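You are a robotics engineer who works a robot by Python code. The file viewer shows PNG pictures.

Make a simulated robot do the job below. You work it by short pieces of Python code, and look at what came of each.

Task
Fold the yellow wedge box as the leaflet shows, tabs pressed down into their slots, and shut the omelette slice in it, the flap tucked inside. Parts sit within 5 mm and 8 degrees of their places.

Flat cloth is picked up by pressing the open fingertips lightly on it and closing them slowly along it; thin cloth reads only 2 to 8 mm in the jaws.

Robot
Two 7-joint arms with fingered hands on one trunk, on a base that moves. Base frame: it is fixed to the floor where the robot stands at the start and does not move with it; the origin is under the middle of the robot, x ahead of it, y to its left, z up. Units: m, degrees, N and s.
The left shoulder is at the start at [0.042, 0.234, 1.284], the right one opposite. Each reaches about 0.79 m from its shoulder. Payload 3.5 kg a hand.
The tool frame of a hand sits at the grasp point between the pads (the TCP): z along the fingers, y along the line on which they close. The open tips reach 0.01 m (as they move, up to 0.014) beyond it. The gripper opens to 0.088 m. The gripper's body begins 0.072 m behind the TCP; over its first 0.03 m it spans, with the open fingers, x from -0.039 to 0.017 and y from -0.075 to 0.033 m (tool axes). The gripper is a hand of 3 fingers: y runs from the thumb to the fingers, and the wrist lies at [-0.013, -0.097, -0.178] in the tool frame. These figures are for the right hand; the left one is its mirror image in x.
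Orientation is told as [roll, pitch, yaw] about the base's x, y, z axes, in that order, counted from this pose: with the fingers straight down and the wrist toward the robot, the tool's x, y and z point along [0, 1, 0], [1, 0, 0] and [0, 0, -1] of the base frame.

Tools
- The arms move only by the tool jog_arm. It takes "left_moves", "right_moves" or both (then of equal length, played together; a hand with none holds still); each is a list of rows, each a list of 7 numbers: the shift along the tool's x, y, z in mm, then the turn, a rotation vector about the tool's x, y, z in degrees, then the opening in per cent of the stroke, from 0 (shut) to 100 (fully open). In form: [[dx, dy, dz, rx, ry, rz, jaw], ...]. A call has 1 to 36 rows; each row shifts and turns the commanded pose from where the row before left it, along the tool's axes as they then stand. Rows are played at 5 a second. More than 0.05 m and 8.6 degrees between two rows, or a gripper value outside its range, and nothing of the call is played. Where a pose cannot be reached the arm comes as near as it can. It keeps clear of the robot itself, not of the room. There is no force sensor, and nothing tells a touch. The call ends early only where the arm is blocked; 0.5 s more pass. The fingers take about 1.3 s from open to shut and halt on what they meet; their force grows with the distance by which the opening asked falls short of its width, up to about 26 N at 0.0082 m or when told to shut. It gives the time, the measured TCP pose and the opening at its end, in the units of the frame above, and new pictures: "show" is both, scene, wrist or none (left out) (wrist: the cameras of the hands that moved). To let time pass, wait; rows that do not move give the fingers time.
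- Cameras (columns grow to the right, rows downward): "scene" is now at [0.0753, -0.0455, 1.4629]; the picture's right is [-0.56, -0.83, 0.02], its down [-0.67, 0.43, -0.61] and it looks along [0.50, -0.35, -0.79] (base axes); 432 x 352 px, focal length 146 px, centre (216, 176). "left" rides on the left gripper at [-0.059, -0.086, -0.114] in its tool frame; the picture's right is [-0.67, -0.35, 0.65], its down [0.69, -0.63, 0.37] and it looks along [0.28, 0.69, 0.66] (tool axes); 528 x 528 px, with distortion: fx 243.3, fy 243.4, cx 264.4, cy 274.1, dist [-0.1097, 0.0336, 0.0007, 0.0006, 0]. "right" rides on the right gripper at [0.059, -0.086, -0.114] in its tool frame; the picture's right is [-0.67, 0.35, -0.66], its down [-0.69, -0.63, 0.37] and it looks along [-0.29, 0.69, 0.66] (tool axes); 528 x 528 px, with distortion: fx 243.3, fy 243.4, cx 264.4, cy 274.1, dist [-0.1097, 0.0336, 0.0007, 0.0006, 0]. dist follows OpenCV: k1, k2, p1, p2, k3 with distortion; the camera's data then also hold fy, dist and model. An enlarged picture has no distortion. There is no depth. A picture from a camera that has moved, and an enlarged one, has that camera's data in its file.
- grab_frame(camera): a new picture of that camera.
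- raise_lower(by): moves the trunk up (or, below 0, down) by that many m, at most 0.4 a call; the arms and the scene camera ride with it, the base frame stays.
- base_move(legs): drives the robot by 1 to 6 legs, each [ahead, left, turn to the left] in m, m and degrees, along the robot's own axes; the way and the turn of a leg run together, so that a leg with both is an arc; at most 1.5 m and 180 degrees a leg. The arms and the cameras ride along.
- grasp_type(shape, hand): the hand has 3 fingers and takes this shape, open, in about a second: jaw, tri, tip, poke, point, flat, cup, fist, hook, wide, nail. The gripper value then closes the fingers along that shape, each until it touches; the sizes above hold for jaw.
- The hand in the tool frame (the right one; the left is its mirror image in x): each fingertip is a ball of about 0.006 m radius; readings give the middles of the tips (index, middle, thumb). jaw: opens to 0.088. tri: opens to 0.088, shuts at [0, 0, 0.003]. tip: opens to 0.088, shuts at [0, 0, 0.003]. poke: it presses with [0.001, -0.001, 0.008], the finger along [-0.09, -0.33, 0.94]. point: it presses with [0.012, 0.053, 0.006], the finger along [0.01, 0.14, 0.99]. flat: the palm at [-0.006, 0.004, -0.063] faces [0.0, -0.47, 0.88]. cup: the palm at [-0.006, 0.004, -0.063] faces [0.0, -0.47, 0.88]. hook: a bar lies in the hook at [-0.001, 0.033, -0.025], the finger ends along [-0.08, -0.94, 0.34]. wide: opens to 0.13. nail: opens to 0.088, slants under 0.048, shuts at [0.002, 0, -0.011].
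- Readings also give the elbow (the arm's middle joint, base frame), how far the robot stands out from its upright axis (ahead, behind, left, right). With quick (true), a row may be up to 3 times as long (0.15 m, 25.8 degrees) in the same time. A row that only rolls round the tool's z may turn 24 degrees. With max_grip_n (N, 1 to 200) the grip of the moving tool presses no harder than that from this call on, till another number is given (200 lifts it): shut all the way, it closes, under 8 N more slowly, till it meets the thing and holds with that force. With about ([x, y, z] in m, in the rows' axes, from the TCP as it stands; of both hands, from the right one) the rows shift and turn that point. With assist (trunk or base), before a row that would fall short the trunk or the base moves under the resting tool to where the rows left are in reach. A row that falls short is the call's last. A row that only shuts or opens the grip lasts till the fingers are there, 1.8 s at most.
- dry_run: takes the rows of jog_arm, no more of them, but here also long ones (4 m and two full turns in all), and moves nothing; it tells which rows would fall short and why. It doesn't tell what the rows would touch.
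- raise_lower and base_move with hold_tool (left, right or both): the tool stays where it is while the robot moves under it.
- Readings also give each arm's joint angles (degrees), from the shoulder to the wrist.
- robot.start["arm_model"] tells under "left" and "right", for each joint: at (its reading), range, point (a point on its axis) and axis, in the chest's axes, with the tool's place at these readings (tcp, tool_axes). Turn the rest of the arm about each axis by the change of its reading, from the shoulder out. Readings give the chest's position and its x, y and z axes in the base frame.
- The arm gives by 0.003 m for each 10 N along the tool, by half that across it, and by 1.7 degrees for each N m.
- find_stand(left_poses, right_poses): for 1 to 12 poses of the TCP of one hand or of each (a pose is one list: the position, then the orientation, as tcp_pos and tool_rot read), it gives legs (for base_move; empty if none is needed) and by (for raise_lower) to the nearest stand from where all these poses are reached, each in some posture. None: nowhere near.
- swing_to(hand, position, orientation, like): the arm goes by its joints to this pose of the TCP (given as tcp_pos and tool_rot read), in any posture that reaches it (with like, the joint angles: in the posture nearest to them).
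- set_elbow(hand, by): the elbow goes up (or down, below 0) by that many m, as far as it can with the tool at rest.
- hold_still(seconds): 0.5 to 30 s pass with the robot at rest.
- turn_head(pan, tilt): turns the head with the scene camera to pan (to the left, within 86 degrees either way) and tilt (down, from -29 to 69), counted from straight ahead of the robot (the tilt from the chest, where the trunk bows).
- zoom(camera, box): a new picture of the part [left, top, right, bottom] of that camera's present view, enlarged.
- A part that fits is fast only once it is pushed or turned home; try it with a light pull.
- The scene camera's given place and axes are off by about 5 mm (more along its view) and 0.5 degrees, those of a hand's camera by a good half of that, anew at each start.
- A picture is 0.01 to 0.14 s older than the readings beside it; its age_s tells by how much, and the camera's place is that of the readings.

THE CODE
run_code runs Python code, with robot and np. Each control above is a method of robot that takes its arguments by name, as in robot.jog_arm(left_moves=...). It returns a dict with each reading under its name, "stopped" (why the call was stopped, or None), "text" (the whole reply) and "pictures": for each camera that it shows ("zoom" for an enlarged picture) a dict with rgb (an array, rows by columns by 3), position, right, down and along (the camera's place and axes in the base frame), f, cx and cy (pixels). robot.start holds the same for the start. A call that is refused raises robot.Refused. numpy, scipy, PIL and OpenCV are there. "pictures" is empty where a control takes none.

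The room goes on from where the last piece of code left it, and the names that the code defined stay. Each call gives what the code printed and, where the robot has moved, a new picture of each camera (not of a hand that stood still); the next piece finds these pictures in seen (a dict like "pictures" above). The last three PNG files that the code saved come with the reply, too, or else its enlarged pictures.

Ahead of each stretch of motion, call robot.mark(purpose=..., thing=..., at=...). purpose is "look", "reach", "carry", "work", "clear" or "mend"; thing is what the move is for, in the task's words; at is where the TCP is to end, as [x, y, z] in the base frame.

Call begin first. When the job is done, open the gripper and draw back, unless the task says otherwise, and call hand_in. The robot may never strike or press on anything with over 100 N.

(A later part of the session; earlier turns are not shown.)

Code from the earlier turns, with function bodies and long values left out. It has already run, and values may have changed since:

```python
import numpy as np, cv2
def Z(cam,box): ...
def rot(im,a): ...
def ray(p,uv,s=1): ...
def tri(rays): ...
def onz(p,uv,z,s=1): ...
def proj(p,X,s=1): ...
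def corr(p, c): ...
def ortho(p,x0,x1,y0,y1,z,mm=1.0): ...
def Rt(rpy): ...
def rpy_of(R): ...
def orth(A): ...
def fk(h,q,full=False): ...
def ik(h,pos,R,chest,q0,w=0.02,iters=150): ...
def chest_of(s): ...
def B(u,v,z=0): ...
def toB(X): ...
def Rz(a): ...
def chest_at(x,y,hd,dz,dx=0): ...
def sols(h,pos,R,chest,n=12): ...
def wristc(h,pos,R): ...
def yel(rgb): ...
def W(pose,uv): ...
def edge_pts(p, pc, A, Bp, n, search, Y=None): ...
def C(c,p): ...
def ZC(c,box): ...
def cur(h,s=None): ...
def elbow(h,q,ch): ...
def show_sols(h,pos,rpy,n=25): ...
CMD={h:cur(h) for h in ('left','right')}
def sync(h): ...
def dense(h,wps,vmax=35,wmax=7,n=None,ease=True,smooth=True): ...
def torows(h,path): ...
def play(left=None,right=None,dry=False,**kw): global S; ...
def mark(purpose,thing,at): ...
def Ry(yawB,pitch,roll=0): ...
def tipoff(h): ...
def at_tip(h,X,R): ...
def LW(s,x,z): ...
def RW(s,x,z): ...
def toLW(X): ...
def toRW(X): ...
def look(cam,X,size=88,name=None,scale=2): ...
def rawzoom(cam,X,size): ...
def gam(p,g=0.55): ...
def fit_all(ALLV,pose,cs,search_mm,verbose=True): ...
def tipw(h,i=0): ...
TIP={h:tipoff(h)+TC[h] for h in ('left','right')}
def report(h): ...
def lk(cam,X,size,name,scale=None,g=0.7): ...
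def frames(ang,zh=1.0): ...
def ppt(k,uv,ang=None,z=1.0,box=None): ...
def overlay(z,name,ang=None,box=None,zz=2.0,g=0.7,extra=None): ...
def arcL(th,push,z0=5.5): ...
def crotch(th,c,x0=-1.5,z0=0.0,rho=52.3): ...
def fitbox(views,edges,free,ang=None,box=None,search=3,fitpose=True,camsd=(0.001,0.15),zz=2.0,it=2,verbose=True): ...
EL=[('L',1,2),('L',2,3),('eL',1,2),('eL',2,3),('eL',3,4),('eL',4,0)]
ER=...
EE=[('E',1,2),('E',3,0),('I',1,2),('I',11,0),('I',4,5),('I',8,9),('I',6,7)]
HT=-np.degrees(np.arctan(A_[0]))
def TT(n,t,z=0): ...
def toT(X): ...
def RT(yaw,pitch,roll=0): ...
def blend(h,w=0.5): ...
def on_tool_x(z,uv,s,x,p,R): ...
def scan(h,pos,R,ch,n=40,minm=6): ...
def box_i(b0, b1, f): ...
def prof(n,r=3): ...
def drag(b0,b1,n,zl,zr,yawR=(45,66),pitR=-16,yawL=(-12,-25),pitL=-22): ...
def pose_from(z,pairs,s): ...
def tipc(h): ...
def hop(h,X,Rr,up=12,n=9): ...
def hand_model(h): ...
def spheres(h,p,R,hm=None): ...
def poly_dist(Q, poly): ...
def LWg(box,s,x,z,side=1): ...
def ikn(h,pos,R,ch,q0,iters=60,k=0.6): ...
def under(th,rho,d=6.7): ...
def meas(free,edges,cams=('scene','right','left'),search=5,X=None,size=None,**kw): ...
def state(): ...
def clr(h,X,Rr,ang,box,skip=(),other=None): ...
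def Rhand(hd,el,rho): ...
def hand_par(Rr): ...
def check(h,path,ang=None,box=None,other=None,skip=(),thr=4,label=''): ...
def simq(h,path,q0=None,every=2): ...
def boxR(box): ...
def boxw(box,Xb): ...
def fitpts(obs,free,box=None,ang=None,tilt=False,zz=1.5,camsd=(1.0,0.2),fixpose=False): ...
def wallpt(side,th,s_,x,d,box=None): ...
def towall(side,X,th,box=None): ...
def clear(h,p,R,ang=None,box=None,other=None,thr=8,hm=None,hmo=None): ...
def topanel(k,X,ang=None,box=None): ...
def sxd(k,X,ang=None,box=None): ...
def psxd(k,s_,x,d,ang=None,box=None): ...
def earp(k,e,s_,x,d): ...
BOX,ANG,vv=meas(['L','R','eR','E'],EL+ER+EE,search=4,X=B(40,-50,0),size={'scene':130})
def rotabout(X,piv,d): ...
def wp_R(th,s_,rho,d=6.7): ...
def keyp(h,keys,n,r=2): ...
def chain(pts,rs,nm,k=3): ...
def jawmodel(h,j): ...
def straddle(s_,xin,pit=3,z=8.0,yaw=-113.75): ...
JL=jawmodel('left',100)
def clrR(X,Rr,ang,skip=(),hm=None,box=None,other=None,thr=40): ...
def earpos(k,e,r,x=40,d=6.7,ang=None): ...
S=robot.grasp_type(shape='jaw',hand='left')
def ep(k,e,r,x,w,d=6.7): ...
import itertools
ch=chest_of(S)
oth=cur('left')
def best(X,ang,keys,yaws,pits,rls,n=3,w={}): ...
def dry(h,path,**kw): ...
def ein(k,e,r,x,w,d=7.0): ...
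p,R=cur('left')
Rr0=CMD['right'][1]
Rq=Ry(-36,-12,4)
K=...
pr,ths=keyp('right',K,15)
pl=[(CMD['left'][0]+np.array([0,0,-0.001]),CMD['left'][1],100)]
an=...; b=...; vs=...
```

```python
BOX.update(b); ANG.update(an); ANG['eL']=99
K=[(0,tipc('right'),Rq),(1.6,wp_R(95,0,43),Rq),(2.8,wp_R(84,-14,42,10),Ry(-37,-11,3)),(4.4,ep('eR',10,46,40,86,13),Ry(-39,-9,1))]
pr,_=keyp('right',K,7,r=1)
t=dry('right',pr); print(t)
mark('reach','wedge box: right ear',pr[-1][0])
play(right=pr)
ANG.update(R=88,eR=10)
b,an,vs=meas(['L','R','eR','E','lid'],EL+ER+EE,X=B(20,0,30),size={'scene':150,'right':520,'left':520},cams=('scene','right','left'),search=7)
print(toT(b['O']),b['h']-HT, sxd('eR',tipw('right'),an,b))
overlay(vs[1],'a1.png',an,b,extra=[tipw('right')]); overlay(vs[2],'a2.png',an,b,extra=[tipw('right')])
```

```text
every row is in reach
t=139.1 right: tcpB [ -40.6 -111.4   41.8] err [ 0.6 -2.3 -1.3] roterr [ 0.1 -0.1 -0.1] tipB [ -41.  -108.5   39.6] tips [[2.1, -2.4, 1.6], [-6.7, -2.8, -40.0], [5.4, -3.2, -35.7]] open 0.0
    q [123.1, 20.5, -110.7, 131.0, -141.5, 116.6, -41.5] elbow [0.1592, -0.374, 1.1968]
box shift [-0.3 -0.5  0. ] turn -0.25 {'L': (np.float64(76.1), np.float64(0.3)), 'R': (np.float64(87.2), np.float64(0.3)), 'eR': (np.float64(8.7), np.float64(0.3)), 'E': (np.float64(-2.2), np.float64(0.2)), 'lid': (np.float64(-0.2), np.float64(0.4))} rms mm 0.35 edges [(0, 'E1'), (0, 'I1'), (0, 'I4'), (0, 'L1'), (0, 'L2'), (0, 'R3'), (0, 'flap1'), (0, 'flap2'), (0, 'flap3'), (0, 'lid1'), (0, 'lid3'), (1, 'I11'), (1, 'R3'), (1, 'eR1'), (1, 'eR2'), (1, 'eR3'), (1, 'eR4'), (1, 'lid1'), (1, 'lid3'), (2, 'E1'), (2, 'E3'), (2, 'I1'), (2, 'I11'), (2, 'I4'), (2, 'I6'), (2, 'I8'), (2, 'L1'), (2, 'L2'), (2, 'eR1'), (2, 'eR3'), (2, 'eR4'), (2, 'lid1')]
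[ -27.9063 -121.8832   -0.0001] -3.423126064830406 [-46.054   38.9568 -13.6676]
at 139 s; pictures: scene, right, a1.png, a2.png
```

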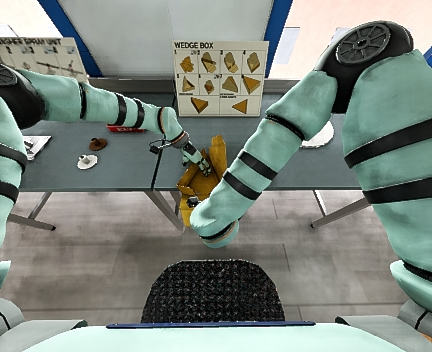

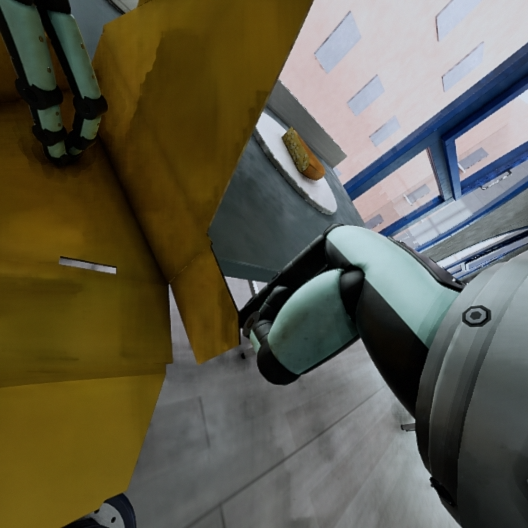

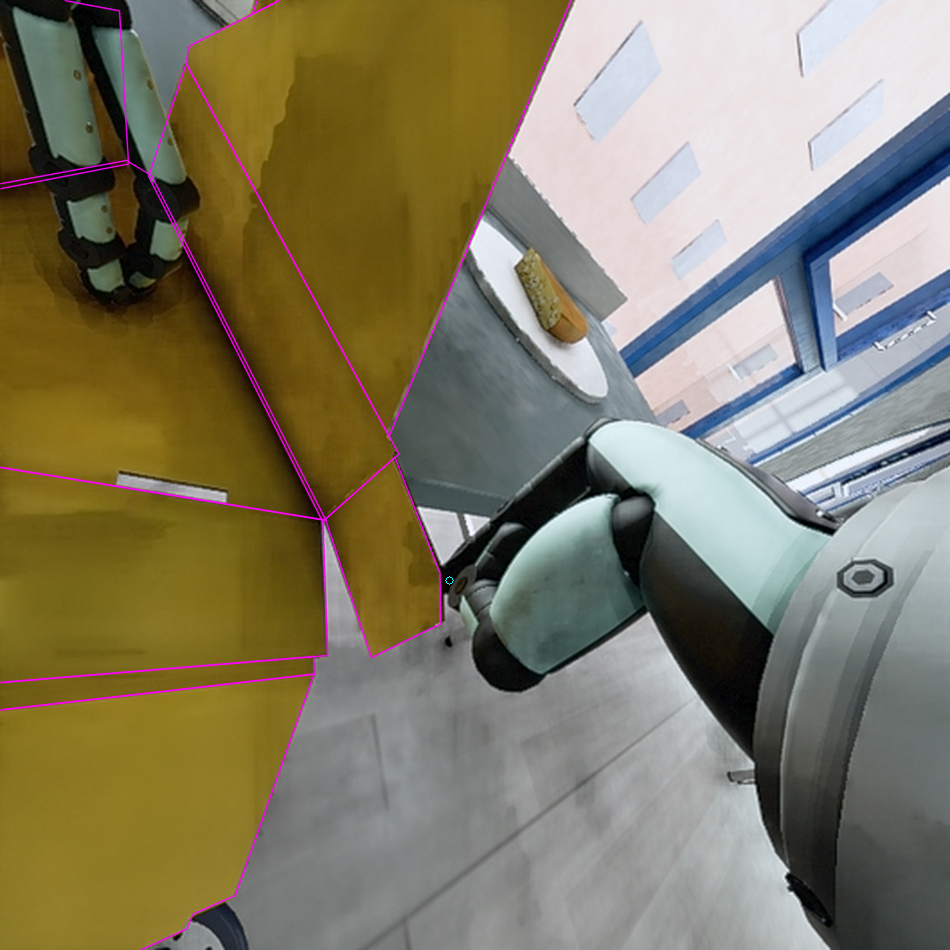

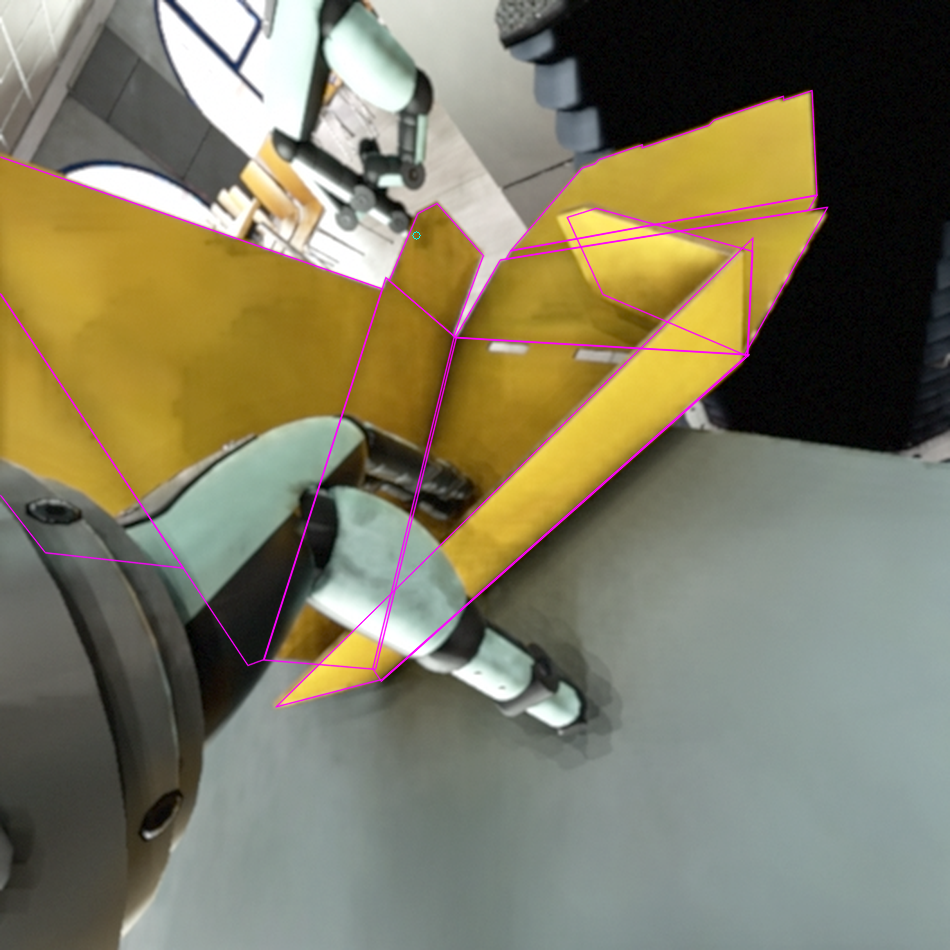

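```python
BOX.update(b); ANG.update(an)
KA=[(0,tipc('right'),CMD['right'][1],9),(1.0,ep('eR',16,46,39,88),Ry(-39,-9,1),16),(2.8,ep('eR',52,46,38,88),Ry(-38,-16,5),52),(4.6,ep('eR',90,46,37,87),Ry(-30,-20,2),90),
    (6,ep('eR',118,46,36,87),Ry(-22,-19,-6),118),(7.2,ep('eR',138,46,36,86),Ry(-18,-18,-10),137),(7.8,ep('eR',138,46,36,86),Ry(-18,-18,-10),137),
    (9.4,ep('eR',104,52,38,87),Ry(-16,-14,-6),104),(10.4,B(-16,-12,42),Ry(-14,-9,-2),96),(11.4,B(0,8,46),Ry(-12,-4,0),96),(12.6,ein('eL',99,49,37,76,10),Ry(-10,0,2),96)]
pa,es=keyp('right',KA,19)
for i,(w,e) in enumerate(zip(pa,es)):
    print(i,round(e),toB(w[0]+w[1]@TIP['right']).round(0),clear('right',w[0],w[1],ang=dict(ANG,eR=e),other=oth,hmo=JL,thr=3))
Rw=Ry(-4,-3,-12)
KB=[(0,KA[-1][1],KA[-1][2],99,76),(1.6,ein('eL',68,48,38,76),Ry(-10,1,2),68,76),(3.2,ein('eL',36,47,39,75),Ry(-10,2,3),36,75),(4.8,ein('eL',4,46,40,75),Ry(-10,3,4),4,75),
    (5.8,ein('eL',20,42,47,76,8),Ry(-10,2,2),20,76),(6.8,ein('eL',18,28,63,76,3),Ry(-8,1,-3),22,76),(8,wallpt(1,76,-6,61,-12),Rw,22,76),(9.2,wallpt(1,76,3,44,-13),Rw,22,76),
    (10.2,wallpt(1,82,4,42,-6.7),Rw,22,80),(11.8,wallpt(1,100,4,42,-6.7),Rw,22,95),(13.4,wallpt(1,118,4,42,-6.7),Rw,22,111),(14,wallpt(1,118,4,42,-6.7),Rw,22,111)]
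pb,es=keyp('right',[k[:4] for k in KB],21); _,ws=keyp('right',[k[:3]+(k[4],) for k in KB],21)
for i,(w,e,ww) in enumerate(zip(pb,es,ws)):
    print(i,round(e),round(ww),toB(w[0]+w[1]@TIP['right']).round(0),clear('right',w[0],w[1],ang=dict(ANG,eR=96,eL=e,L=ww),other=oth,hmo=JL,thr=3))
print(dry('right',pa[:19:2]+pb))
print(clear('left',*cur('left'),ang=dict(ANG,L=111),hm=JL,thr=8))
```

```text
0 11 [ -41. -104.   40.] {}
1 14 [-43. -99.  40.] {'ball-eR': 0.2, 'index-eR': -0.4}
2 26 [-45. -88.  40.] {'ball-eR': -1.2, 'index-eR': -2.3}
3 40 [-45. -75.  40.] {'ball-eR': -1.9, 'index-eR': -3.4}
4 55 [-42. -64.  40.] {'ball-eR': -0.8, 'index-eR': -2.4}
5 71 [-36. -53.  40.] {'ball-eR': -0.7, 'nail-eR': 2.1, 'index-eR': -2.4}
6 87 [-26. -45.  40.] {'ball-eR': -0.7, 'nail-eR': -0.0, 'index-eR': -2.3}
7 102 [-15. -40.  40.] {'ball-eR': -0.3, 'nail-eR': -1.3, 'index-eR': -2.0}
8 117 [ -3. -37.  39.] {'ball-eR': 0.1, 'nail-eR': -1.5, 'index-eR': -1.5}
9 129 [  9. -37.  39.] {'ball-eR': -2.4, 'nail-eR': 0.2, 'index-eR': -3.5}
10 137 [ 14. -39.  39.] {'ball-eR': -0.7, 'nail-eR': -1.3, 'index-eR': -1.4}
11 130 [ 10. -39.  40.] {'ball-eR': -3.3, 'nail-eR': 1.2, 'index-eR': -4.6}
12 114 [ -7. -37.  41.] {'ball-eR': 2.2, 'nail-eR': -0.1, 'index-eR': -0.0}
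13 102 [-15. -29.  42.] {'ball-eR': -1.5, 'nail-eR': -1.5, 'index-eR': -2.9}
14 96 [-16. -12.  42.] {}
15 96 [-4.  2. 45.] {}
16 96 [ 2. 19. 47.] {}
17 96 [ 3. 33. 48.] {}
18 96 [ 1. 41. 48.] {'ball-eL': 2.3}
0 94 76 [-4. 42. 49.] {'ball-eL': 1.2, 'index-eL': 2.3}
1 85 76 [-13.  45.  49.] {'ball-eL': -0.5, 'index-eL': 0.7}
2 70 76 [-24.  51.  49.] {'ball-eL': -1.2, 'index-eL': -0.1}
3 56 76 [-32.  60.  49.] {'ball-eL': -1.0, 'index-eL': 0.1}
4 41 75 [-39.  71.  48.] {'ball-eL': -1.3, 'index-eL': -0.3}
5 26 75 [-41.  84.  46.] {'ball-eL': -2.4, 'nail-eL': 2.2, 'index-eL': -1.7}
6 12 75 [-42.  97.  43.] {'ball-eL': -4.3, 'nail-eL': -1.3, 'index-eL': -3.9}
7 10 75 [-40.  96.  44.] {'ball-eL': -1.8, 'nail-eL': 1.1, 'index-eL': -1.6}
8 20 76 [-37.  87.  53.] {'ball-eL': 0.1, 'index-eL': 1.2}
9 22 76 [-25.  94.  64.] {}
10 22 76 [ -8. 102.  63.] {}
11 22 76 [  6. 108.  56.] {'palm-other camera': 27.2}
12 22 76 [ 11. 104.  43.] {'palm-other camera': 26.9}
13 22 78 [12. 98. 41.] {}
14 22 81 [ 8. 90. 42.] {'ball-L': -1.2, 'index-L': -0.5, 'ball-eL': -0.1, 'index-eL': 1.0}
15 22 88 [ 6. 84. 43.] {'ball-L': -2.5, 'nail-L': 2.6, 'index-L': -1.2, 'ball-eL': -1.0, 'index-eL': 0.4}
16 22 95 [ 3. 79. 44.] {'ball-L': -3.4, 'nail-L': 1.2, 'index-L': -1.5, 'ball-eL': -1.7, 'index-eL': 0.1}
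17 22 102 [ 0. 72. 43.] {'ball-L': -5.7, 'nail-L': -1.5, 'index-L': -3.3, 'ball-eL': -2.6, 'index-eL': -1.1}
18 22 110 [-2. 67. 41.] {'ball-L': -5.7, 'nail-L': -1.5, 'index-L': -3.1, 'ball-eL': -2.7, 'index-eL': -1.0}
19 22 111 [-2. 67. 41.] {'ball-L': -5.2, 'nail-L': -1.5, 'index-L': -2.3, 'ball-eL': -2.4, 'index-eL': -0.4}
20 22 111 [-2. 67. 41.] {'ball-L': -5.2, 'nail-L': -1.5, 'index-L': -2.3, 'ball-eL': -2.4, 'index-eL': -0.4}
right hand would fall short: row 22 (row 22: the arm would meet the robot's body; short by 0.015 m and 5.0 degrees; the last pose is in reach with the trunk moved by -0.05 m; with assist the robot looks for a place from which the rows are in reach)
{'itip-floor': 0.4, 'index-floor': 5.2, 'mtip-floor': -0.5, 'middle-floor': 4.3, 'index-L': 3.9, 'middle-L': 5.8, 'itip-table': 2.4, 'index-table': 7.2, 'mtip-table': 1.5, 'middle-table': 6.3, 'ttip-table': 6.2}
at 139 s; pictures: scene
```

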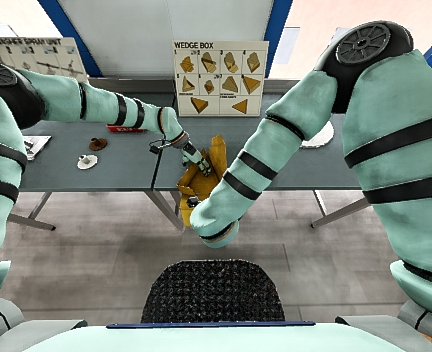

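```python
Rw0=Ry(-6,3,-4); Rw=Ry(-3,-2,-12)
KB=[(0,KA[-1][1],KA[-1][2],99,76),(1.6,ein('eL',68,48,38,76),Ry(-10,1,2),68,76),(3.2,ein('eL',36,47,39,75),Ry(-10,2,3),36,75),(4.8,ein('eL',0,46,40,75),Ry(-10,4,4),4,75),
    (5.8,ein('eL',20,42,47,76,8),Ry(-10,3,2),20,76),(6.8,ein('eL',18,28,63,76,3),Ry(-8,3,-1),22,76),(8,wallpt(1,76,-6,61,-13),Rw0,22,76),(9.2,wallpt(1,76,3,44,-14),Rw0,22,76),
    (10.2,wallpt(1,82,4,42,-6.7),Ry(-5,1,-7),22,80),(11.8,wallpt(1,100,4,42,-6.7),Rw,22,95),(13.4,wallpt(1,118,4,42,-6.7),Rw,22,111),(14,wallpt(1,118,4,42,-6.7),Rw,22,111)]
pb,es=keyp('right',[k[:4] for k in KB],21); _,ws=keyp('right',[k[:3]+(k[4],) for k in KB],21)
check('right',pb[9:],ang=[dict(ANG,eR=96,eL=e,L=w) for e,w in zip(es[9:],ws[9:])],thr=4)
t=dry('right',pa[:19:2]+pb); print(t)
if t.startswith('every'):
    mark('work','wedge box: fold the right ear in',pa[10][0])
    play(right=pa)
    t=dry('right',pb); print(t)
    if t.startswith('every'):
        mark('mend','wedge box: swing the left ear out and re-crease the left side wall',pb[-1][0])
        play(right=pb)
        ANG.update(L=109,eL=20,eR=96)
        b,an,vs=meas(['L','R','eR','E','eL'],EL+ER+EE,X=B(20,0,30),size={'scene':150,'right':520,'left':520},cams=('right','left'),search=6)
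        print(toT(b['O']),b['h']-HT, towall(1,tipw('right'),an['L'],b))
        overlay(vs[0],'a1.png',an,b,extra=[tipw('right')]); overlay(vs[1],'a2.png',an,b,extra=[tipw('right')])
```

```text
right 12 {'ball-L': (-5.7, 8), 'index-L': (-3.3, 8), 'ball-eL': (-2.8, 9), 'index-eL': (-1.1, 8), 'nail-L': (-1.5, 8)}
every row is in reach
t=143.2 right: tcpB [ 1.4 38.8 50.6] err [-0.6  0.  -0.1] roterr [ 0.  -0.   0.1] tipB [ 1.9 40.2 47.2] tips [[1.5, 0.4, 3.2], [-6.7, -2.8, -40.0], [5.2, -2.2, -35.4]] open 0.0
    q [122.6, 16.6, -102.5, 111.1, -141.0, 96.1, -69.7] elbow [0.1609, -0.3519, 1.1883]
every row is in reach
t=147.8 right: tcpB [ 0.2 64.2 43.7] err [ 1.3 -1.4 -0.4] roterr [ 0.2 -0.3 -0.1] tipB [ 0.9 65.6 40.5] tips [[2.1, 0.6, 2.6], [-6.7, -2.8, -40.0], [5.2, -2.2, -35.4]] open 0.0
    q [123.2, 5.6, -102.3, 97.6, -138.4, 103.3, -89.4] elbow [0.1564, -0.2976, 1.1748]
box shift [1.3 0.6 0. ] turn -0.35 {'L': (np.float64(111.6), np.float64(0.7)), 'R': (np.float64(79.1), np.float64(0.4)), 'eR': (np.float64(92.5), np.float64(0.6)), 'E': (np.float64(-7.1), np.float64(1.0)), 'eL': (np.float64(25.5), np.float64(0.4))} rms mm 0.32 edges [(0, 'E1'), (0, 'E3'), (0, 'eL4'), (0, 'eR1'), (0, 'eR2'), (0, 'eR3'), (0, 'lid1'), (1, 'E1'), (1, 'I1'), (1, 'L1'), (1, 'L2'), (1, 'R3'), (1, 'eL1'), (1, 'eL2'), (1, 'eL3'), (1, 'eL4'), (1, 'eR1'), (1, 'lid1')]
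[ -26.619  -121.3299   -0.0001] -3.7688455288997034 [ 5.8507 42.3023 -0.418 ]
at 148 s; pictures: scene, right, a1.png, a2.png
```

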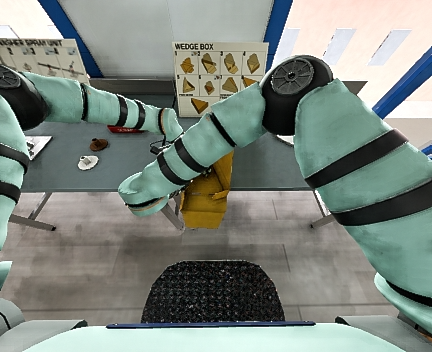

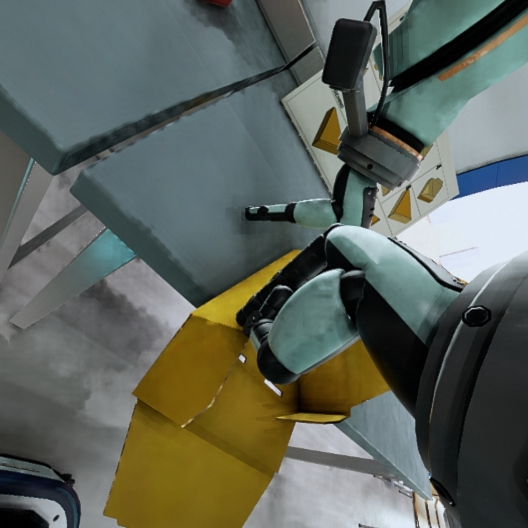

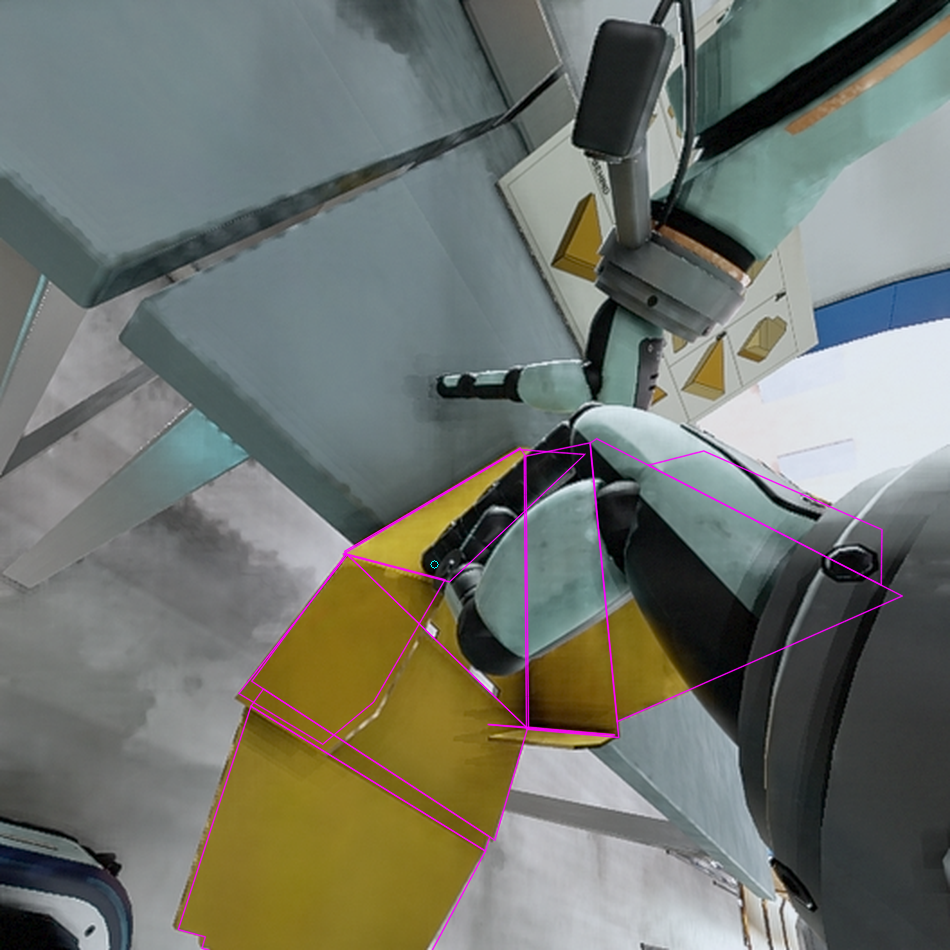

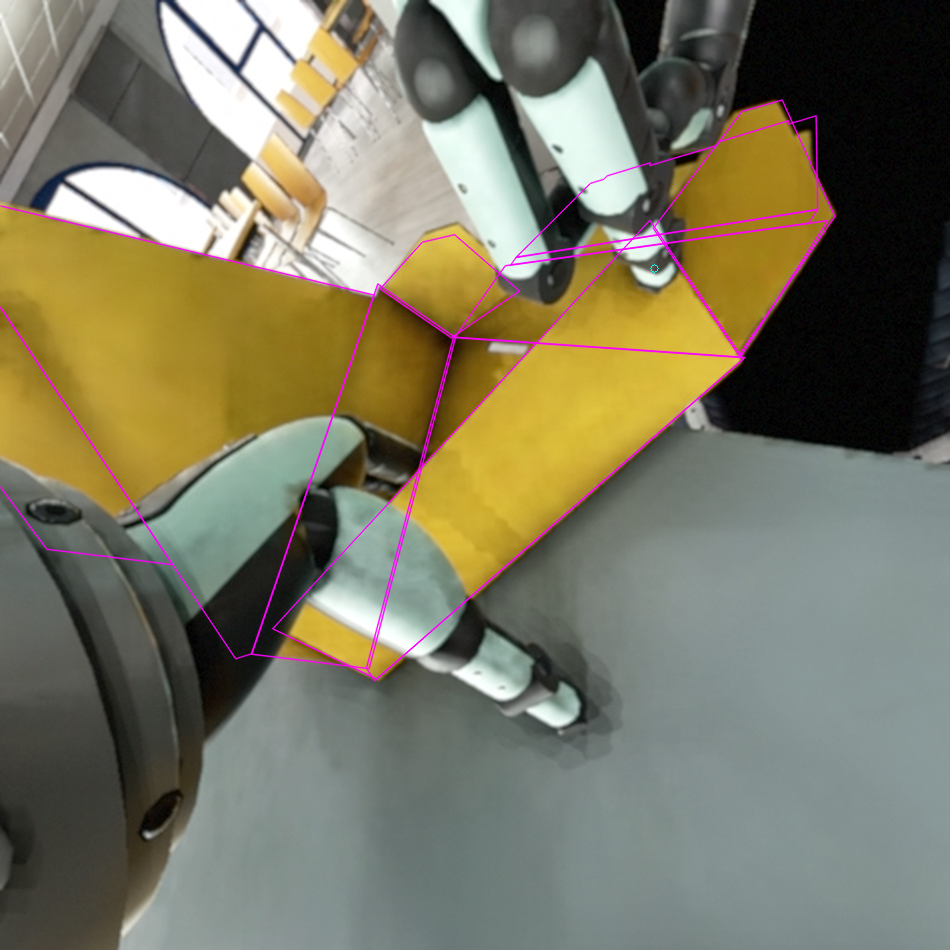

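```python
K=[(0,tipc('right'),Rw),(1.8,wallpt(1,96,2,42,-6.7),Ry(-6,0,-8)),(3.0,wallpt(1,86,-14,42,-9),Ry(-8,2,-4)),(4.8,ep('eL',20,47,38,87,12),Ry(-10,1,-2))]
pr,_=keyp('right',K,7,r=1)
t=dry('right',pr); print(t)
if t.startswith('every'):
    mark('reach','wedge box: left ear',pr[-1][0])
    play(right=pr)
    ANG.update(L=88,R=86,eL=23,eR=88,E=-2)
    b,an,vs=meas(['L','R','eR','E','eL'],EL+ER+EE,X=B(20,0,30),size={'scene':150,'right':520,'left':520},cams=('right','left'),search=4)
    print(toT(b['O']),b['h']-HT, sxd('eL',tipw('right'),an,b))
    overlay(vs[0],'a1.png',an,b,extra=[tipw('right')]); overlay(vs[1],'a2.png',an,b,extra=[tipw('right')])
```

```text
every row is in reach
t=149.7 right: tcpB [-44.2  95.3  41.1] err [ 0.4 -0.9 -0.6] roterr [ 0.1 -0.4 -0.1] tipB [-46.   96.8  38.3] tips [[1.3, -1.9, 2.5], [-6.7, -2.8, -40.0], [5.1, -2.4, -35.7]] open 0.0
    q [121.3, 2.6, -97.5, 99.2, -139.5, 104.8, -75.7] elbow [0.1575, -0.2842, 1.1658]
box shift [-1.   0.9  0. ] turn -0.01 {'L': (np.float64(86.0), np.float64(0.4)), 'R': (np.float64(79.7), np.float64(0.4)), 'eR': (np.float64(85.8), np.float64(0.5)), 'E': (np.float64(-1.7), np.float64(0.2)), 'eL': (np.float64(23.6), np.float64(0.2))} rms mm 0.36 edges [(0, 'E1'), (0, 'E3'), (0, 'I1'), (0, 'I11'), (0, 'I4'), (0, 'I6'), (0, 'I8'), (0, 'L1'), (0, 'L2'), (0, 'R3'), (0, 'eL4'), (0, 'flap1'), (1, 'E1'), (1, 'I11'), (1, 'I6'), (1, 'I8'), (1, 'L1'), (1, 'L2'), (1, 'eL3'), (1, 'eL4'), (1, 'eR1'), (1, 'eR3'), (1, 'lid1')]
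[ -28.8928 -120.9526   -0.0001] -3.4307991454807016 [-46.0169  36.9    -12.2546]
at 150 s; pictures: scene, right, a1.png, a2.png
```

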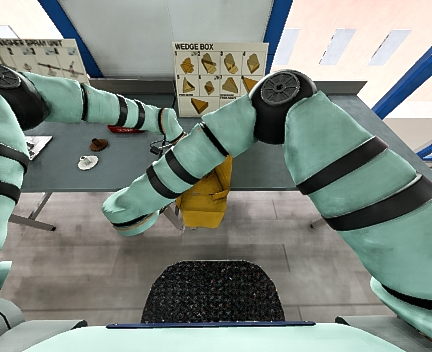

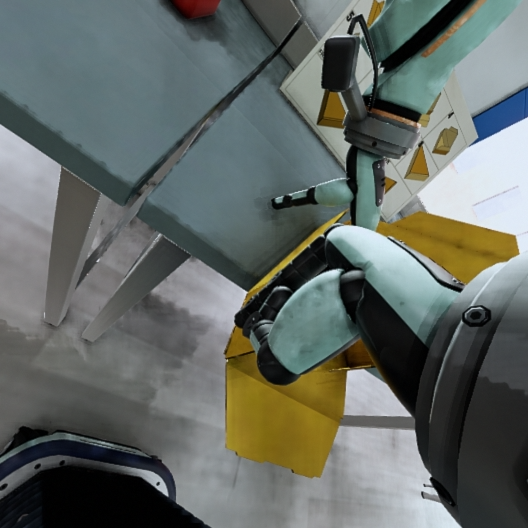

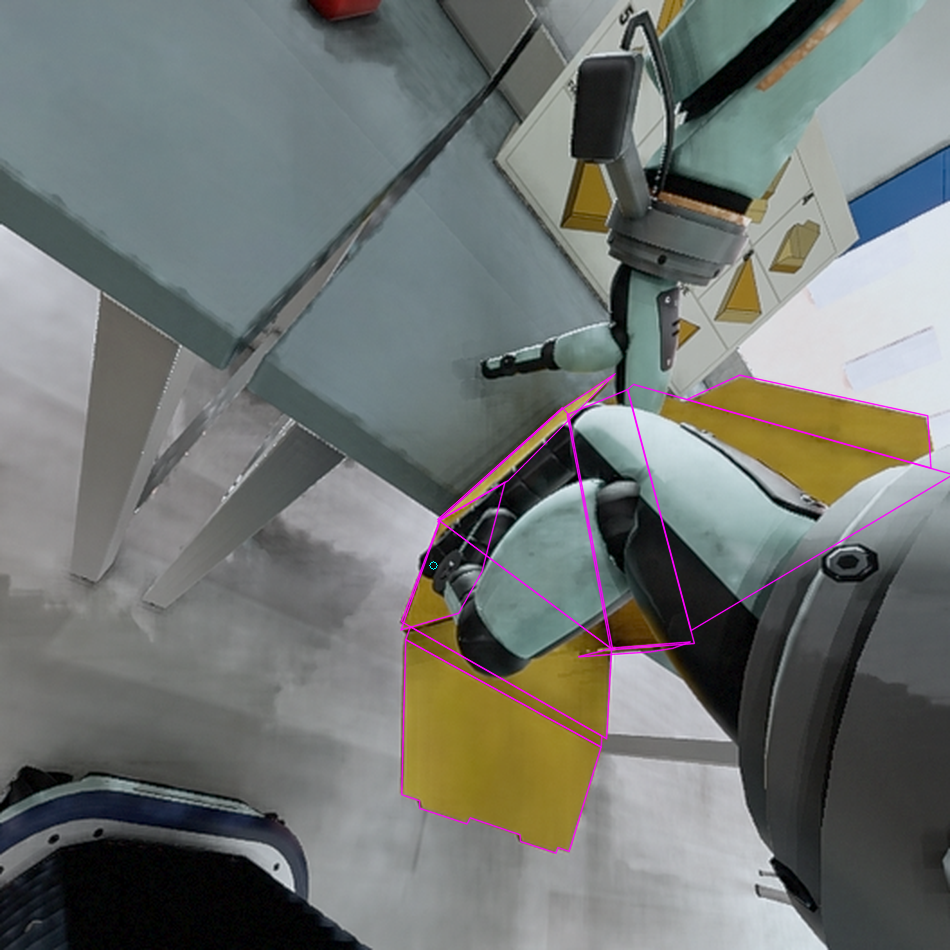

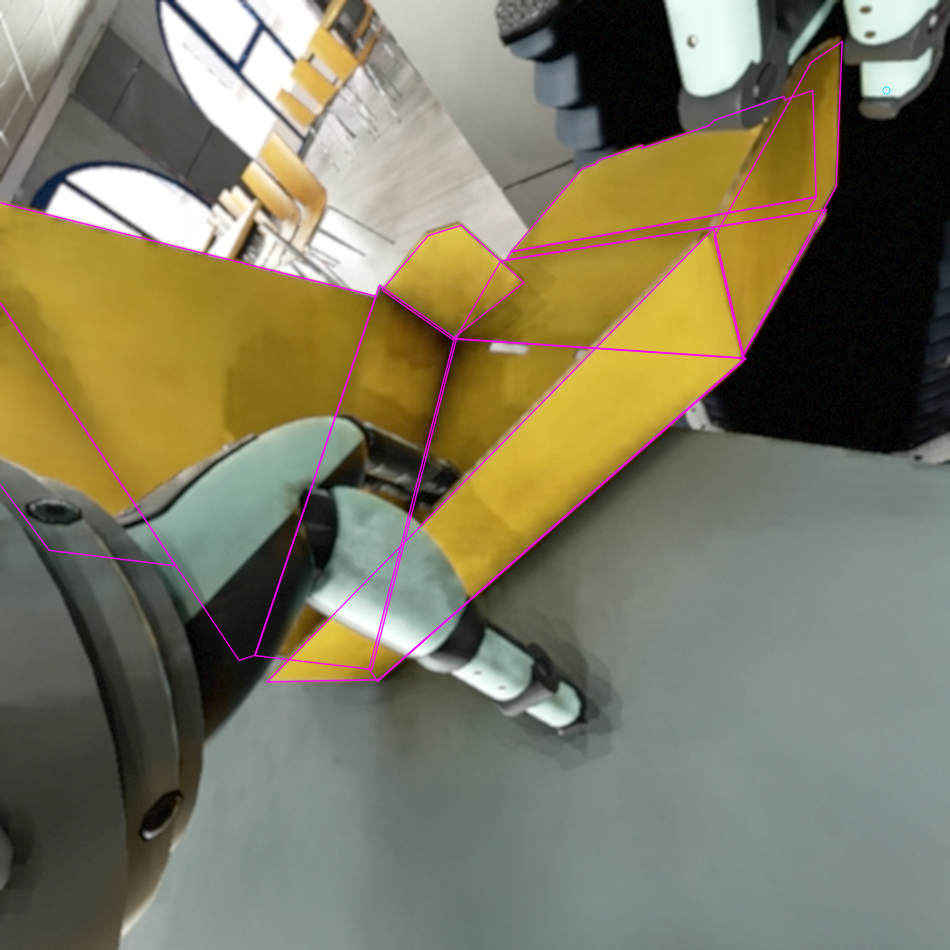

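```python
BOX.update(O=(BOX['O']+b['O'])/2,h=(BOX['h']+b['h'])/2); ANG.update(an)
KE=[(0,tipc('right'),CMD['right'][1],23),(1.2,ep('eL',32,47,37,87),Ry(-8,-2,-3),32),(2.6,ep('eL',62,48,36,87),Ry(-6,-9,-3),62),(4.2,ep('eL',92,48,35,86),Ry(-8,-14,0),92),
   (5.4,ep('eL',115,48,35,85),Ry(-12,-16,3),115),(6.5,ep('eL',135,48,35,84),Ry(-18,-17,6),135),(7.1,ep('eL',135,48,35,84),Ry(-18,-17,6),135),
   (8.8,ep('eL',100,52,37,85),Ry(-20,-12,3),100),(10,B(-34,22,46),Ry(-26,-4,2),92)]
an4=dict(ANG,eL=92,eR=86)
Rlift=Ry(-88,56,0)
KM=[(12,B(-62,-30,52),Ry(-46,14,0),92),(14.2,B(-84,-76,30),Ry(-68,36,0),92),(16,B(-86,-84,2),Ry(-82,50,0),92),(17,B(-86,-76,-12),Rlift,92)]
pr,es=keyp('right',KE+KM,26)
for i,(w,e) in enumerate(zip(pr,es)):
    print(i,round(e),toB(w[0]+w[1]@TIP['right']).round(0),clear('right',w[0],w[1],ang=dict(an4,eL=e),other=oth,hmo=JL,thr=6))
print(dry('right',pr)); simq('right',pr,every=4)
```

```text
0 25 [-46.  95.  39.] {}
1 28 [-47.  89.  39.] {'ball-eL': 4.1, 'index-eL': 3.3}
2 37 [-46.  80.  39.] {'ball-eL': 1.1, 'nail-eL': 2.7, 'index-eL': -0.0}
3 52 [-43.  67.  39.] {'ball-eL': 0.4, 'nail-eL': 0.5, 'index-eL': -1.4}
4 66 [-40.  55.  39.] {'ball-eL': 1.3, 'nail-eL': 0.1, 'index-eL': -0.8}
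5 80 [-32.  47.  39.] {'ball-eL': 1.2, 'nail-eL': -0.9, 'index-eL': -1.1}
6 93 [-22.  41.  39.] {'ball-eL': 1.0, 'nail-eL': -1.5, 'index-eL': -1.3}
7 107 [-11.  37.  40.] {'ball-eL': 0.5, 'nail-eL': -1.5, 'index-eL': -1.6}
8 120 [ 0. 36. 40.] {'ball-eL': -0.7, 'nail-eL': -1.5, 'index-eL': -2.5}
9 133 [12. 38. 40.] {'ball-eL': -2.4, 'nail-eL': -1.1, 'index-eL': -3.4}
10 135 [13. 38. 40.] {'ball-eL': -1.0, 'nail-eL': -1.5, 'index-eL': -1.9}
11 121 [ 4. 38. 40.] {'ball-eL': -4.2, 'nail-eL': 1.3, 'index-eL': -5.7}
12 106 [-12.  37.  42.] {'ball-eL': 0.3, 'nail-eL': -1.5, 'index-eL': -1.7}
13 97 [-23.  32.  43.] {'ball-eL': 3.1, 'nail-eL': 0.7, 'index-eL': 1.4}
14 93 [-33.  23.  46.] {}
15 92 [-43.   9.  48.] {}
16 92 [-53. -12.  51.] {}
17 92 [-62. -31.  52.] {}
18 92 [-71. -49.  48.] {}
19 92 [-79. -65.  40.] {}
20 92 [-84. -76.  30.] {}
21 92 [-85. -80.  20.] {}
22 92 [-86. -83.   9.] {}
23 92 [-86. -83.  -2.] {}
24 92 [-86. -79.  -9.] {}
25 92 [-86. -76. -12.] {}
every row is in reach
   0 [ 122.    3.  -98.  100. -139.  104.  -75.] 0.0 25
   4 [ 128.    3. -106.  111. -144.  105.  -65.] 0.0 20
   8 [ 131.    4. -113.  112. -147.  103.  -53.] 0.0 17
   12 [ 131.    3. -111.  110. -139.  103.  -52.] 0.0 25
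   16 [ 122.   19. -101.  118. -126.  102.  -46.] 0.0 26
   20 [  99.   46.  -92.  135. -126.   89.  -24.] 0.0 9
   24 [  79.   56.  -90.  140. -141.   71.   -5.] 0.0 4
   25 [  77.   56.  -90.  139. -142.   70.   -3.] 0.0 5
at 150 s; pictures: scene
```

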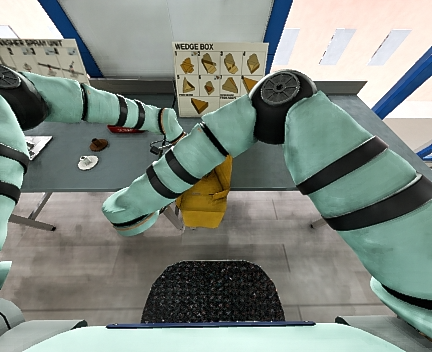

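```python
def eo(k,u,v,ang,d=6.7): return ppt(k,[u,v],ang,1-d)[0]
def bestq(X,ang,yaws,pits,rls,q0,n=3,free=(),hm=None,tip=None):
    res=[]
    for yaw,pit,rl in itertools.product(yaws,pits,rls):
        Rr=Ry(yaw,pit,rl); pose=at_tip('right',X,Rr) if tip is None else (X-Rr@tip,Rr)
        c=clear('right',*pose,ang=ang,thr=14,other=oth,hmo=JL,hm=hm)
        sc=min([12]+[(v+4 if k in free else (v-10 if 'other' in k else v-2)) for k,v in c.items() if not k.startswith('ball')])
        res.append((sc,yaw,pit,rl,pose,c))
    res.sort(key=lambda r:-r[0]); m_=0
    for r in res[:40]:
        q,er,m=ikn('right',*r[4],ch,q0)
        if m>=8 and er<1e-3 and q[1]>3:
            print('  ',round(r[0],1),r[1:4],round(m),q.round(0),{k:v for k,v in r[5].items() if v<7}); m_+=1
            if m_>=n: break
ch=chest_of(S); qq=np.array([100,50,-98,130,-125,70,-25.])
fr=('index-E','nail-E','index-I','nail-I','index-S','nail-S')
for E_,u,v in ((0,-42,-68),(25,-42,-66),(50,-44,-58),(70,-45,-45),(90,-46,-30)):
    an_=dict(an4,E=E_,eL=max(92,E_+24),eR=max(86,E_+24)); print('E',E_); bestq(eo('E',u,v,an_),an_,(-105,-90,-75,-60,-40,-20),(65,50,35,20,5,-10),(0,-15,15),qq,free=fr)
for S_,r in ((15,18),(30,26),(45,30)):
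    an_=dict(an4,E=86,S=S_,I=S_,eL=110,eR=110); print('S',S_); bestq(eo('I',-60-r,-15,an_),an_,(-90,-60,-40,-20,0),(35,20,5,-10),(0,-15),qq,free=fr)
```

```text
E 0
   1.7 (-105, 65, -15) 14 [  78.   61.  -89.  130. -122.   50.   -9.] {'ball-E': -0.5, 'index-E': -2.3, 'middle-E': 6.6}
   1.4 (-90, 65, -15) 21 [  82.   59.  -91.  123. -104.   52.  -37.] {'ball-E': -0.5, 'index-E': -2.6}
   1.2 (-90, 65, 0) 11 [  78.   60.  -90.  133. -133.   52.   -5.] {'ball-E': -0.6, 'index-E': -2.8, 'middle-E': 6.6}
E 25
   0.4 (-105, 65, -15) 13 [  80.   62.  -88.  131. -120.   52.  -10.] {'ball-E': -0.9, 'index-E': -3.6, 'middle-E': 4.3}
   -0.1 (-90, 65, 0) 10 [  81.   61.  -89.  134. -130.   54.   -5.] {'ball-E': -0.9, 'index-E': -4.1, 'middle-E': 4.4}
   -1.0 (-90, 65, -15) 19 [  83.   60.  -89.  125. -103.   53.  -37.] {'ball-E': -0.7, 'index-E': -5.0, 'middle-E': 5.7}
E 50
   -1.7 (-105, 50, 0) 10 [  95.   51.  -92.  134. -130.   73.   16.] {'ball-E': -1.1, 'index-E': -5.2, 'middle-E': 5.5, 'ball-S': 6.2, 'index-S': -2.5, 'middle-S': 1.3, 'thumb-S': 4.6, 'index-I': 2.5, 'middle-I': 0.3, 'thumb-I': 2.9}
   -1.7 (-90, 65, 0) 10 [  83.   61.  -88.  134. -126.   55.   -6.] {'ball-E': -1.1, 'index-E': -5.7, 'middle-E': 0.5, 'thumb-E': 4.0, 'ball-S': 5.8, 'index-S': 4.0, 'middle-S': 3.5, 'thumb-S': 4.1, 'middle-I': 3.8, 'thumb-I': 4.1}
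   -2.1 (-105, 65, -15) 13 [  82.   61.  -86.  131. -116.   54.  -10.] {'ball-E': -1.1, 'index-E': -5.1, 'middle-E': -0.1, 'thumb-E': 4.3, 'ball-S': 5.9, 'index-S': 4.4, 'middle-S': 3.0, 'thumb-S': 5.3, 'middle-I': 3.3, 'thumb-I': 5.3}
E 70
   -5.2 (-90, 50, 0) 16 [  97.   51.  -91.  128. -120.   71.   -7.] {'ball-eR': 0.6, 'nail-eR': 5.4, 'index-eR': 1.2, 'ball-E': -0.9, 'nail-E': 6.3, 'index-E': -7.7, 'middle-E': 3.8, 'ball-S': 4.9, 'index-S': -6.3, 'middle-S': 1.8, 'thumb-S': 2.6, 'index-I': -2.4, 'middle-I': -0.7, 'thumb-I': -3.2}
   -5.5 (-105, 20, 0) 33 [ 110.   31.  -95.  111. -109.   99.   -4.] {'ball-eR': 0.5, 'index-eR': 1.4, 'ball-E': -1.0, 'nail-E': 6.8, 'index-E': -5.4, 'ball-S': 5.5, 'index-S': -7.0, 'thumb-S': 6.7, 'index-I': -7.8, 'middle-I': -3.5, 'thumb-I': -1.6}
   -5.5 (-60, 65, 15) 16 [  87.   60.  -89.  128. -114.   51.  -31.] {'index-R': -1.6, 'ball-eR': 1.0, 'nail-eR': 4.7, 'index-eR': -3.4, 'thumb-eR': 3.4, 'ball-E': -0.7, 'nail-E': 6.2, 'index-E': -7.0, 'middle-E': -2.6, 'thumb-E': 2.7, 'ball-S': 4.5, 'index-S': 2.7, 'middle-S': -3.5, 'thumb-S': 0.6, 'middle-I': -2.5, 'thumb-I': -3.0, 'index-lid': 5.7}
E 90
   1.3 (-105, 50, 15) 13 [ 106.   40.  -97.  131. -138.   79.   36.] {'ball-eR': 1.9, 'nail-eR': 5.0, 'index-eR': 3.4, 'ball-E': -1.3, 'nail-E': 2.3, 'index-E': 0.0, 'ball-S': 3.4, 'index-S': 2.6, 'index-I': 6.1, 'thumb-I': 3.3}
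   0.6 (-75, -10, 15) 29 [ 126.    6. -110.  101. -120.  118.  -26.] {'ball-eR': 2.3, 'nail-eR': 3.9, 'index-eR': 2.6, 'ball-E': -0.8, 'nail-E': 1.0, 'index-E': -0.9, 'ball-S': 4.6, 'index-S': -1.0, 'index-I': -1.0}
   0.3 (-75, 5, 15) 34 [ 122.   17. -105.  110. -121.  106.  -16.] {'ball-eR': 2.4, 'nail-eR': 4.2, 'index-eR': 2.3, 'ball-E': -0.8, 'nail-E': 1.3, 'index-E': -1.5, 'ball-S': 4.4, 'index-S': -1.9, 'index-I': -2.4, 'middle-I': 5.9, 'thumb-I': 4.8, 'palm-I': 2.8}
S 15
   3.8 (-90, 5, 0) 41 [ 123.   18. -101.   94. -104.  114.  -32.] {'ball-I': -1.1, 'nail-I': 1.3, 'index-I': -0.2}
   3.7 (-90, 20, 0) 39 [ 117.   29.  -95.  105. -106.  101.  -23.] {'ball-I': -1.0, 'nail-I': 0.9, 'index-I': -0.3}
   3.4 (-90, 35, 0) 30 [ 110.   39.  -91.  114. -109.   88.  -16.] {'ball-I': -0.8, 'nail-I': 0.7, 'index-I': -0.6}
S 30
   3.3 (-90, 20, -15) 49 [116.  28. -98.  92. -96. 105. -47.] {'ball-I': -0.9, 'nail-I': -0.7, 'index-I': 0.6}
   2.8 (-60, -10, 0) 32 [ 130.    9. -109.   95. -117.  117.  -54.] {'ball-I': -1.0, 'nail-I': -1.2, 'index-I': 2.0}
   2.7 (-60, 5, -15) 39 [ 126.   16. -106.   88. -106.  114.  -72.] {'ball-I': -0.8, 'nail-I': -1.3, 'index-I': 0.8}
S 45
   3.7 (-40, -10, -15) 30 [ 130.    7. -112.   91. -120.  115.  -78.] {'ball-I': -1.1, 'nail-I': -0.3, 'index-I': 2.8}
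   3.6 (-60, -10, 0) 31 [ 128.    8. -110.   92. -118.  116.  -55.] {'ball-I': -1.0, 'nail-I': -0.4, 'index-I': 3.3}
   3.6 (-20, -10, -15) 33 [ 132.   10. -113.  103. -127.  105.  -78.] {'ball-I': -1.1, 'nail-I': -0.4, 'index-I': 2.8}
at 150 s; pictures: none, as the robot has not moved
```

```python
for E_,u,v in ((25,-42,-68),(50,-42,-67),(70,-43,-66),(88,-44,-62)):
    an_=dict(an4,E=E_,eL=max(92,E_+24),eR=max(86,E_+24)); print('E',E_); bestq(eo('E',u,v,an_),an_,(-120,-110,-100,-90),(70,60,50,40),(0,-10,-20,10),qq,free=fr+('index-eR','nail-eR'))
```

```text
E 25
   2.7 (-120, 70, -20) 8 [  71.   63.  -83.  136. -134.   49.    7.] {'ball-E': -1.0, 'index-E': -1.3, 'middle-E': 6.1}
   1.9 (-110, 70, -20) 13 [  76.   64.  -86.  131. -117.   45.  -12.] {'ball-E': -0.9, 'index-E': -2.1}
   1.6 (-100, 70, -10) 11 [  76.   64.  -87.  133. -123.   47.   -9.] {'ball-E': -1.0, 'index-E': -2.4}
E 50
   2.6 (-120, 70, -20) 8 [  74.   64.  -83.  136. -129.   49.    6.] {'ball-E': -1.3, 'index-E': -1.4, 'thumb-E': 6.2}
   1.3 (-120, 60, -20) 11 [  83.   61.  -85.  133. -120.   58.    3.] {'ball-E': -1.1, 'index-E': -2.7, 'middle-E': 5.8, 'index-S': 5.8}
   0.9 (-120, 50, -10) 11 [  91.   54.  -89.  133. -126.   72.   18.] {'ball-E': -1.1, 'index-E': -3.1, 'middle-E': 5.7, 'index-S': 3.0, 'middle-S': 5.4, 'thumb-S': 6.8, 'middle-I': 5.4, 'thumb-I': 6.5}
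E 70
   2.6 (-120, 70, -20) 10 [  77.   65.  -82.  134. -125.   49.    3.] {'ball-E': -1.3, 'nail-E': 6.1, 'index-E': -1.4, 'thumb-E': 6.3, 'ball-S': 6.4, 'index-S': 5.9, 'thumb-S': 5.2, 'thumb-I': 4.9}
   2.4 (-110, 70, -10) 8 [  77.   64.  -83.  136. -130.   51.    5.] {'ball-E': -1.3, 'nail-E': 5.8, 'index-E': -1.6, 'thumb-E': 6.8, 'ball-S': 6.3, 'index-S': 5.6, 'thumb-S': 5.0, 'thumb-I': 4.5}
   1.0 (-120, 60, -20) 13 [  84.   61.  -84.  131. -117.   59.    1.] {'ball-eR': 6.9, 'ball-E': -1.2, 'nail-E': 6.8, 'index-E': -2.2, 'thumb-E': 6.8, 'ball-S': 6.6, 'index-S': 4.6, 'thumb-S': 4.3, 'thumb-I': 3.0}
E 88
   1.5 (-90, 70, 10) 8 [  79.   63.  -83.  136. -138.   54.    6.] {'index-R': 4.2, 'ball-eR': 2.7, 'nail-eR': 6.1, 'index-eR': 2.5, 'ball-E': -1.0, 'nail-E': 3.1, 'index-E': -1.7, 'ball-S': 5.1, 'index-S': 4.1, 'thumb-S': 6.2, 'thumb-I': 3.5}
   0.8 (-100, 70, 0) 9 [  79.   64.  -83.  135. -132.   53.    5.] {'index-R': 4.4, 'ball-eR': 2.7, 'nail-eR': 6.4, 'index-eR': 2.6, 'ball-E': -1.1, 'nail-E': 3.5, 'index-E': -1.6, 'ball-S': 5.1, 'index-S': 4.2, 'thumb-S': 5.6, 'thumb-I': 2.8}
   0.5 (-120, 70, -20) 12 [  78.   64.  -82.  132. -121.   49.    1.] {'index-R': 4.9, 'ball-eR': 2.6, 'index-eR': 2.7, 'ball-E': -1.2, 'nail-E': 4.1, 'index-E': -1.4, 'thumb-E': 6.8, 'ball-S': 5.1, 'index-S': 4.8, 'thumb-S': 4.6, 'thumb-I': 2.5}
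at 150 s; pictures: none, as the robot has not moved
```

```python
Rlift=Ry(-104,64,-14)
KM=[(12,B(-56,-30,58),Ry(-48,15,-2),92),(14.4,B(-56,-84,42),Ry(-74,38,-7),92),(16.6,B(-46,-95,8),Ry(-96,57,-12),92),(17.8,B(-43,-86,-13),Rlift,92),(18.8,B(-42,-70,-13),Rlift,92)]
pr,es=keyp('right',KE+KM,28)
for i,(w,e) in enumerate(zip(pr,es)):
    if i>12: print(i,round(e),toB(w[0]+w[1]@TIP['right']).round(0),clear('right',w[0],w[1],ang=dict(an4,eL=e),other=oth,hmo=JL,thr=8))
t=dry('right',pr); print(t)
if t.startswith('every'):
    mark('work','wedge box: fold the left ear in',pr[9][0]); 
    play(right=pr[:14])
    mark('reach','wedge box: under the end wall',pr[-1][0]); 
    play(right=pr[14:])
    ANG.update(eL=88,L=85)
    b,an,vs=meas(['L','R','eR','E','eL'],EL+ER+EE,X=B(0,0,30),size={'scene':150,'right':520,'left':520},search=4)
    print(toT(b['O']),b['h']-HT, topanel('E',tipw('right'),an,b))
    overlay(vs[0],'a0.png',an,b,extra=[tipw('right')]);overlay(vs[1],'a1.png',an,b,extra=[tipw('right')]); overlay(vs[2],'a2.png',an,b,extra=[tipw('right')])
```

```text
13 96 [-26.  30.  44.] {'ball-eL': 3.7, 'nail-eL': 1.4, 'index-eL': 2.4}
14 92 [-36.  20.  47.] {}
15 92 [-46.   3.  52.] {}
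16 92 [-54. -19.  57.] {}
17 92 [-57. -37.  58.] {}
18 92 [-58. -57.  54.] {}
19 92 [-57. -74.  48.] {}
20 92 [-56. -85.  41.] {}
21 92 [-53. -90.  32.] {}
22 92 [-49. -94.  20.] {}
23 92 [-46. -95.   7.] {}
24 92 [-44. -91.  -8.] {'ball-E': 5.9}
25 92 [-43. -83. -13.] {'ball-E': 5.7, 'index-E': 6.6}
26 92 [-42. -75. -13.] {'ball-E': 5.6, 'index-E': 4.6}
27 92 [-42. -70. -13.] {'ball-E': 5.6, 'index-E': 3.9, 'thumb-E': 7.7}
every row is in reach
t=153.7 right: tcpB [-26.4  26.9  47.3] err [-0.1 -1.4  0.8] roterr [ 0.4 -0.2 -0.1] tipB [-26.2  28.9  44.8] tips [[1.9, -0.8, 2.2], [-6.7, -2.8, -40.0], [5.1, -1.9, -35.8]] open 0.0
    q [122.3, 7.8, -102.8, 110.8, -146.0, 114.1, -60.0] elbow [0.1573, -0.3091, 1.1754]
Traceback (most recent call last):
  File "code127", line 12, in <module>
    play(right=pr[14:])
    ~~~~^^^^^^^^^^^^^^^
  File "code17", line 45, in play
    S=robot.jog_arm(**a,**kw)
Refused: row 2 steps farther than a row can; nothing moved
at 154 s; pictures: scene, right
```

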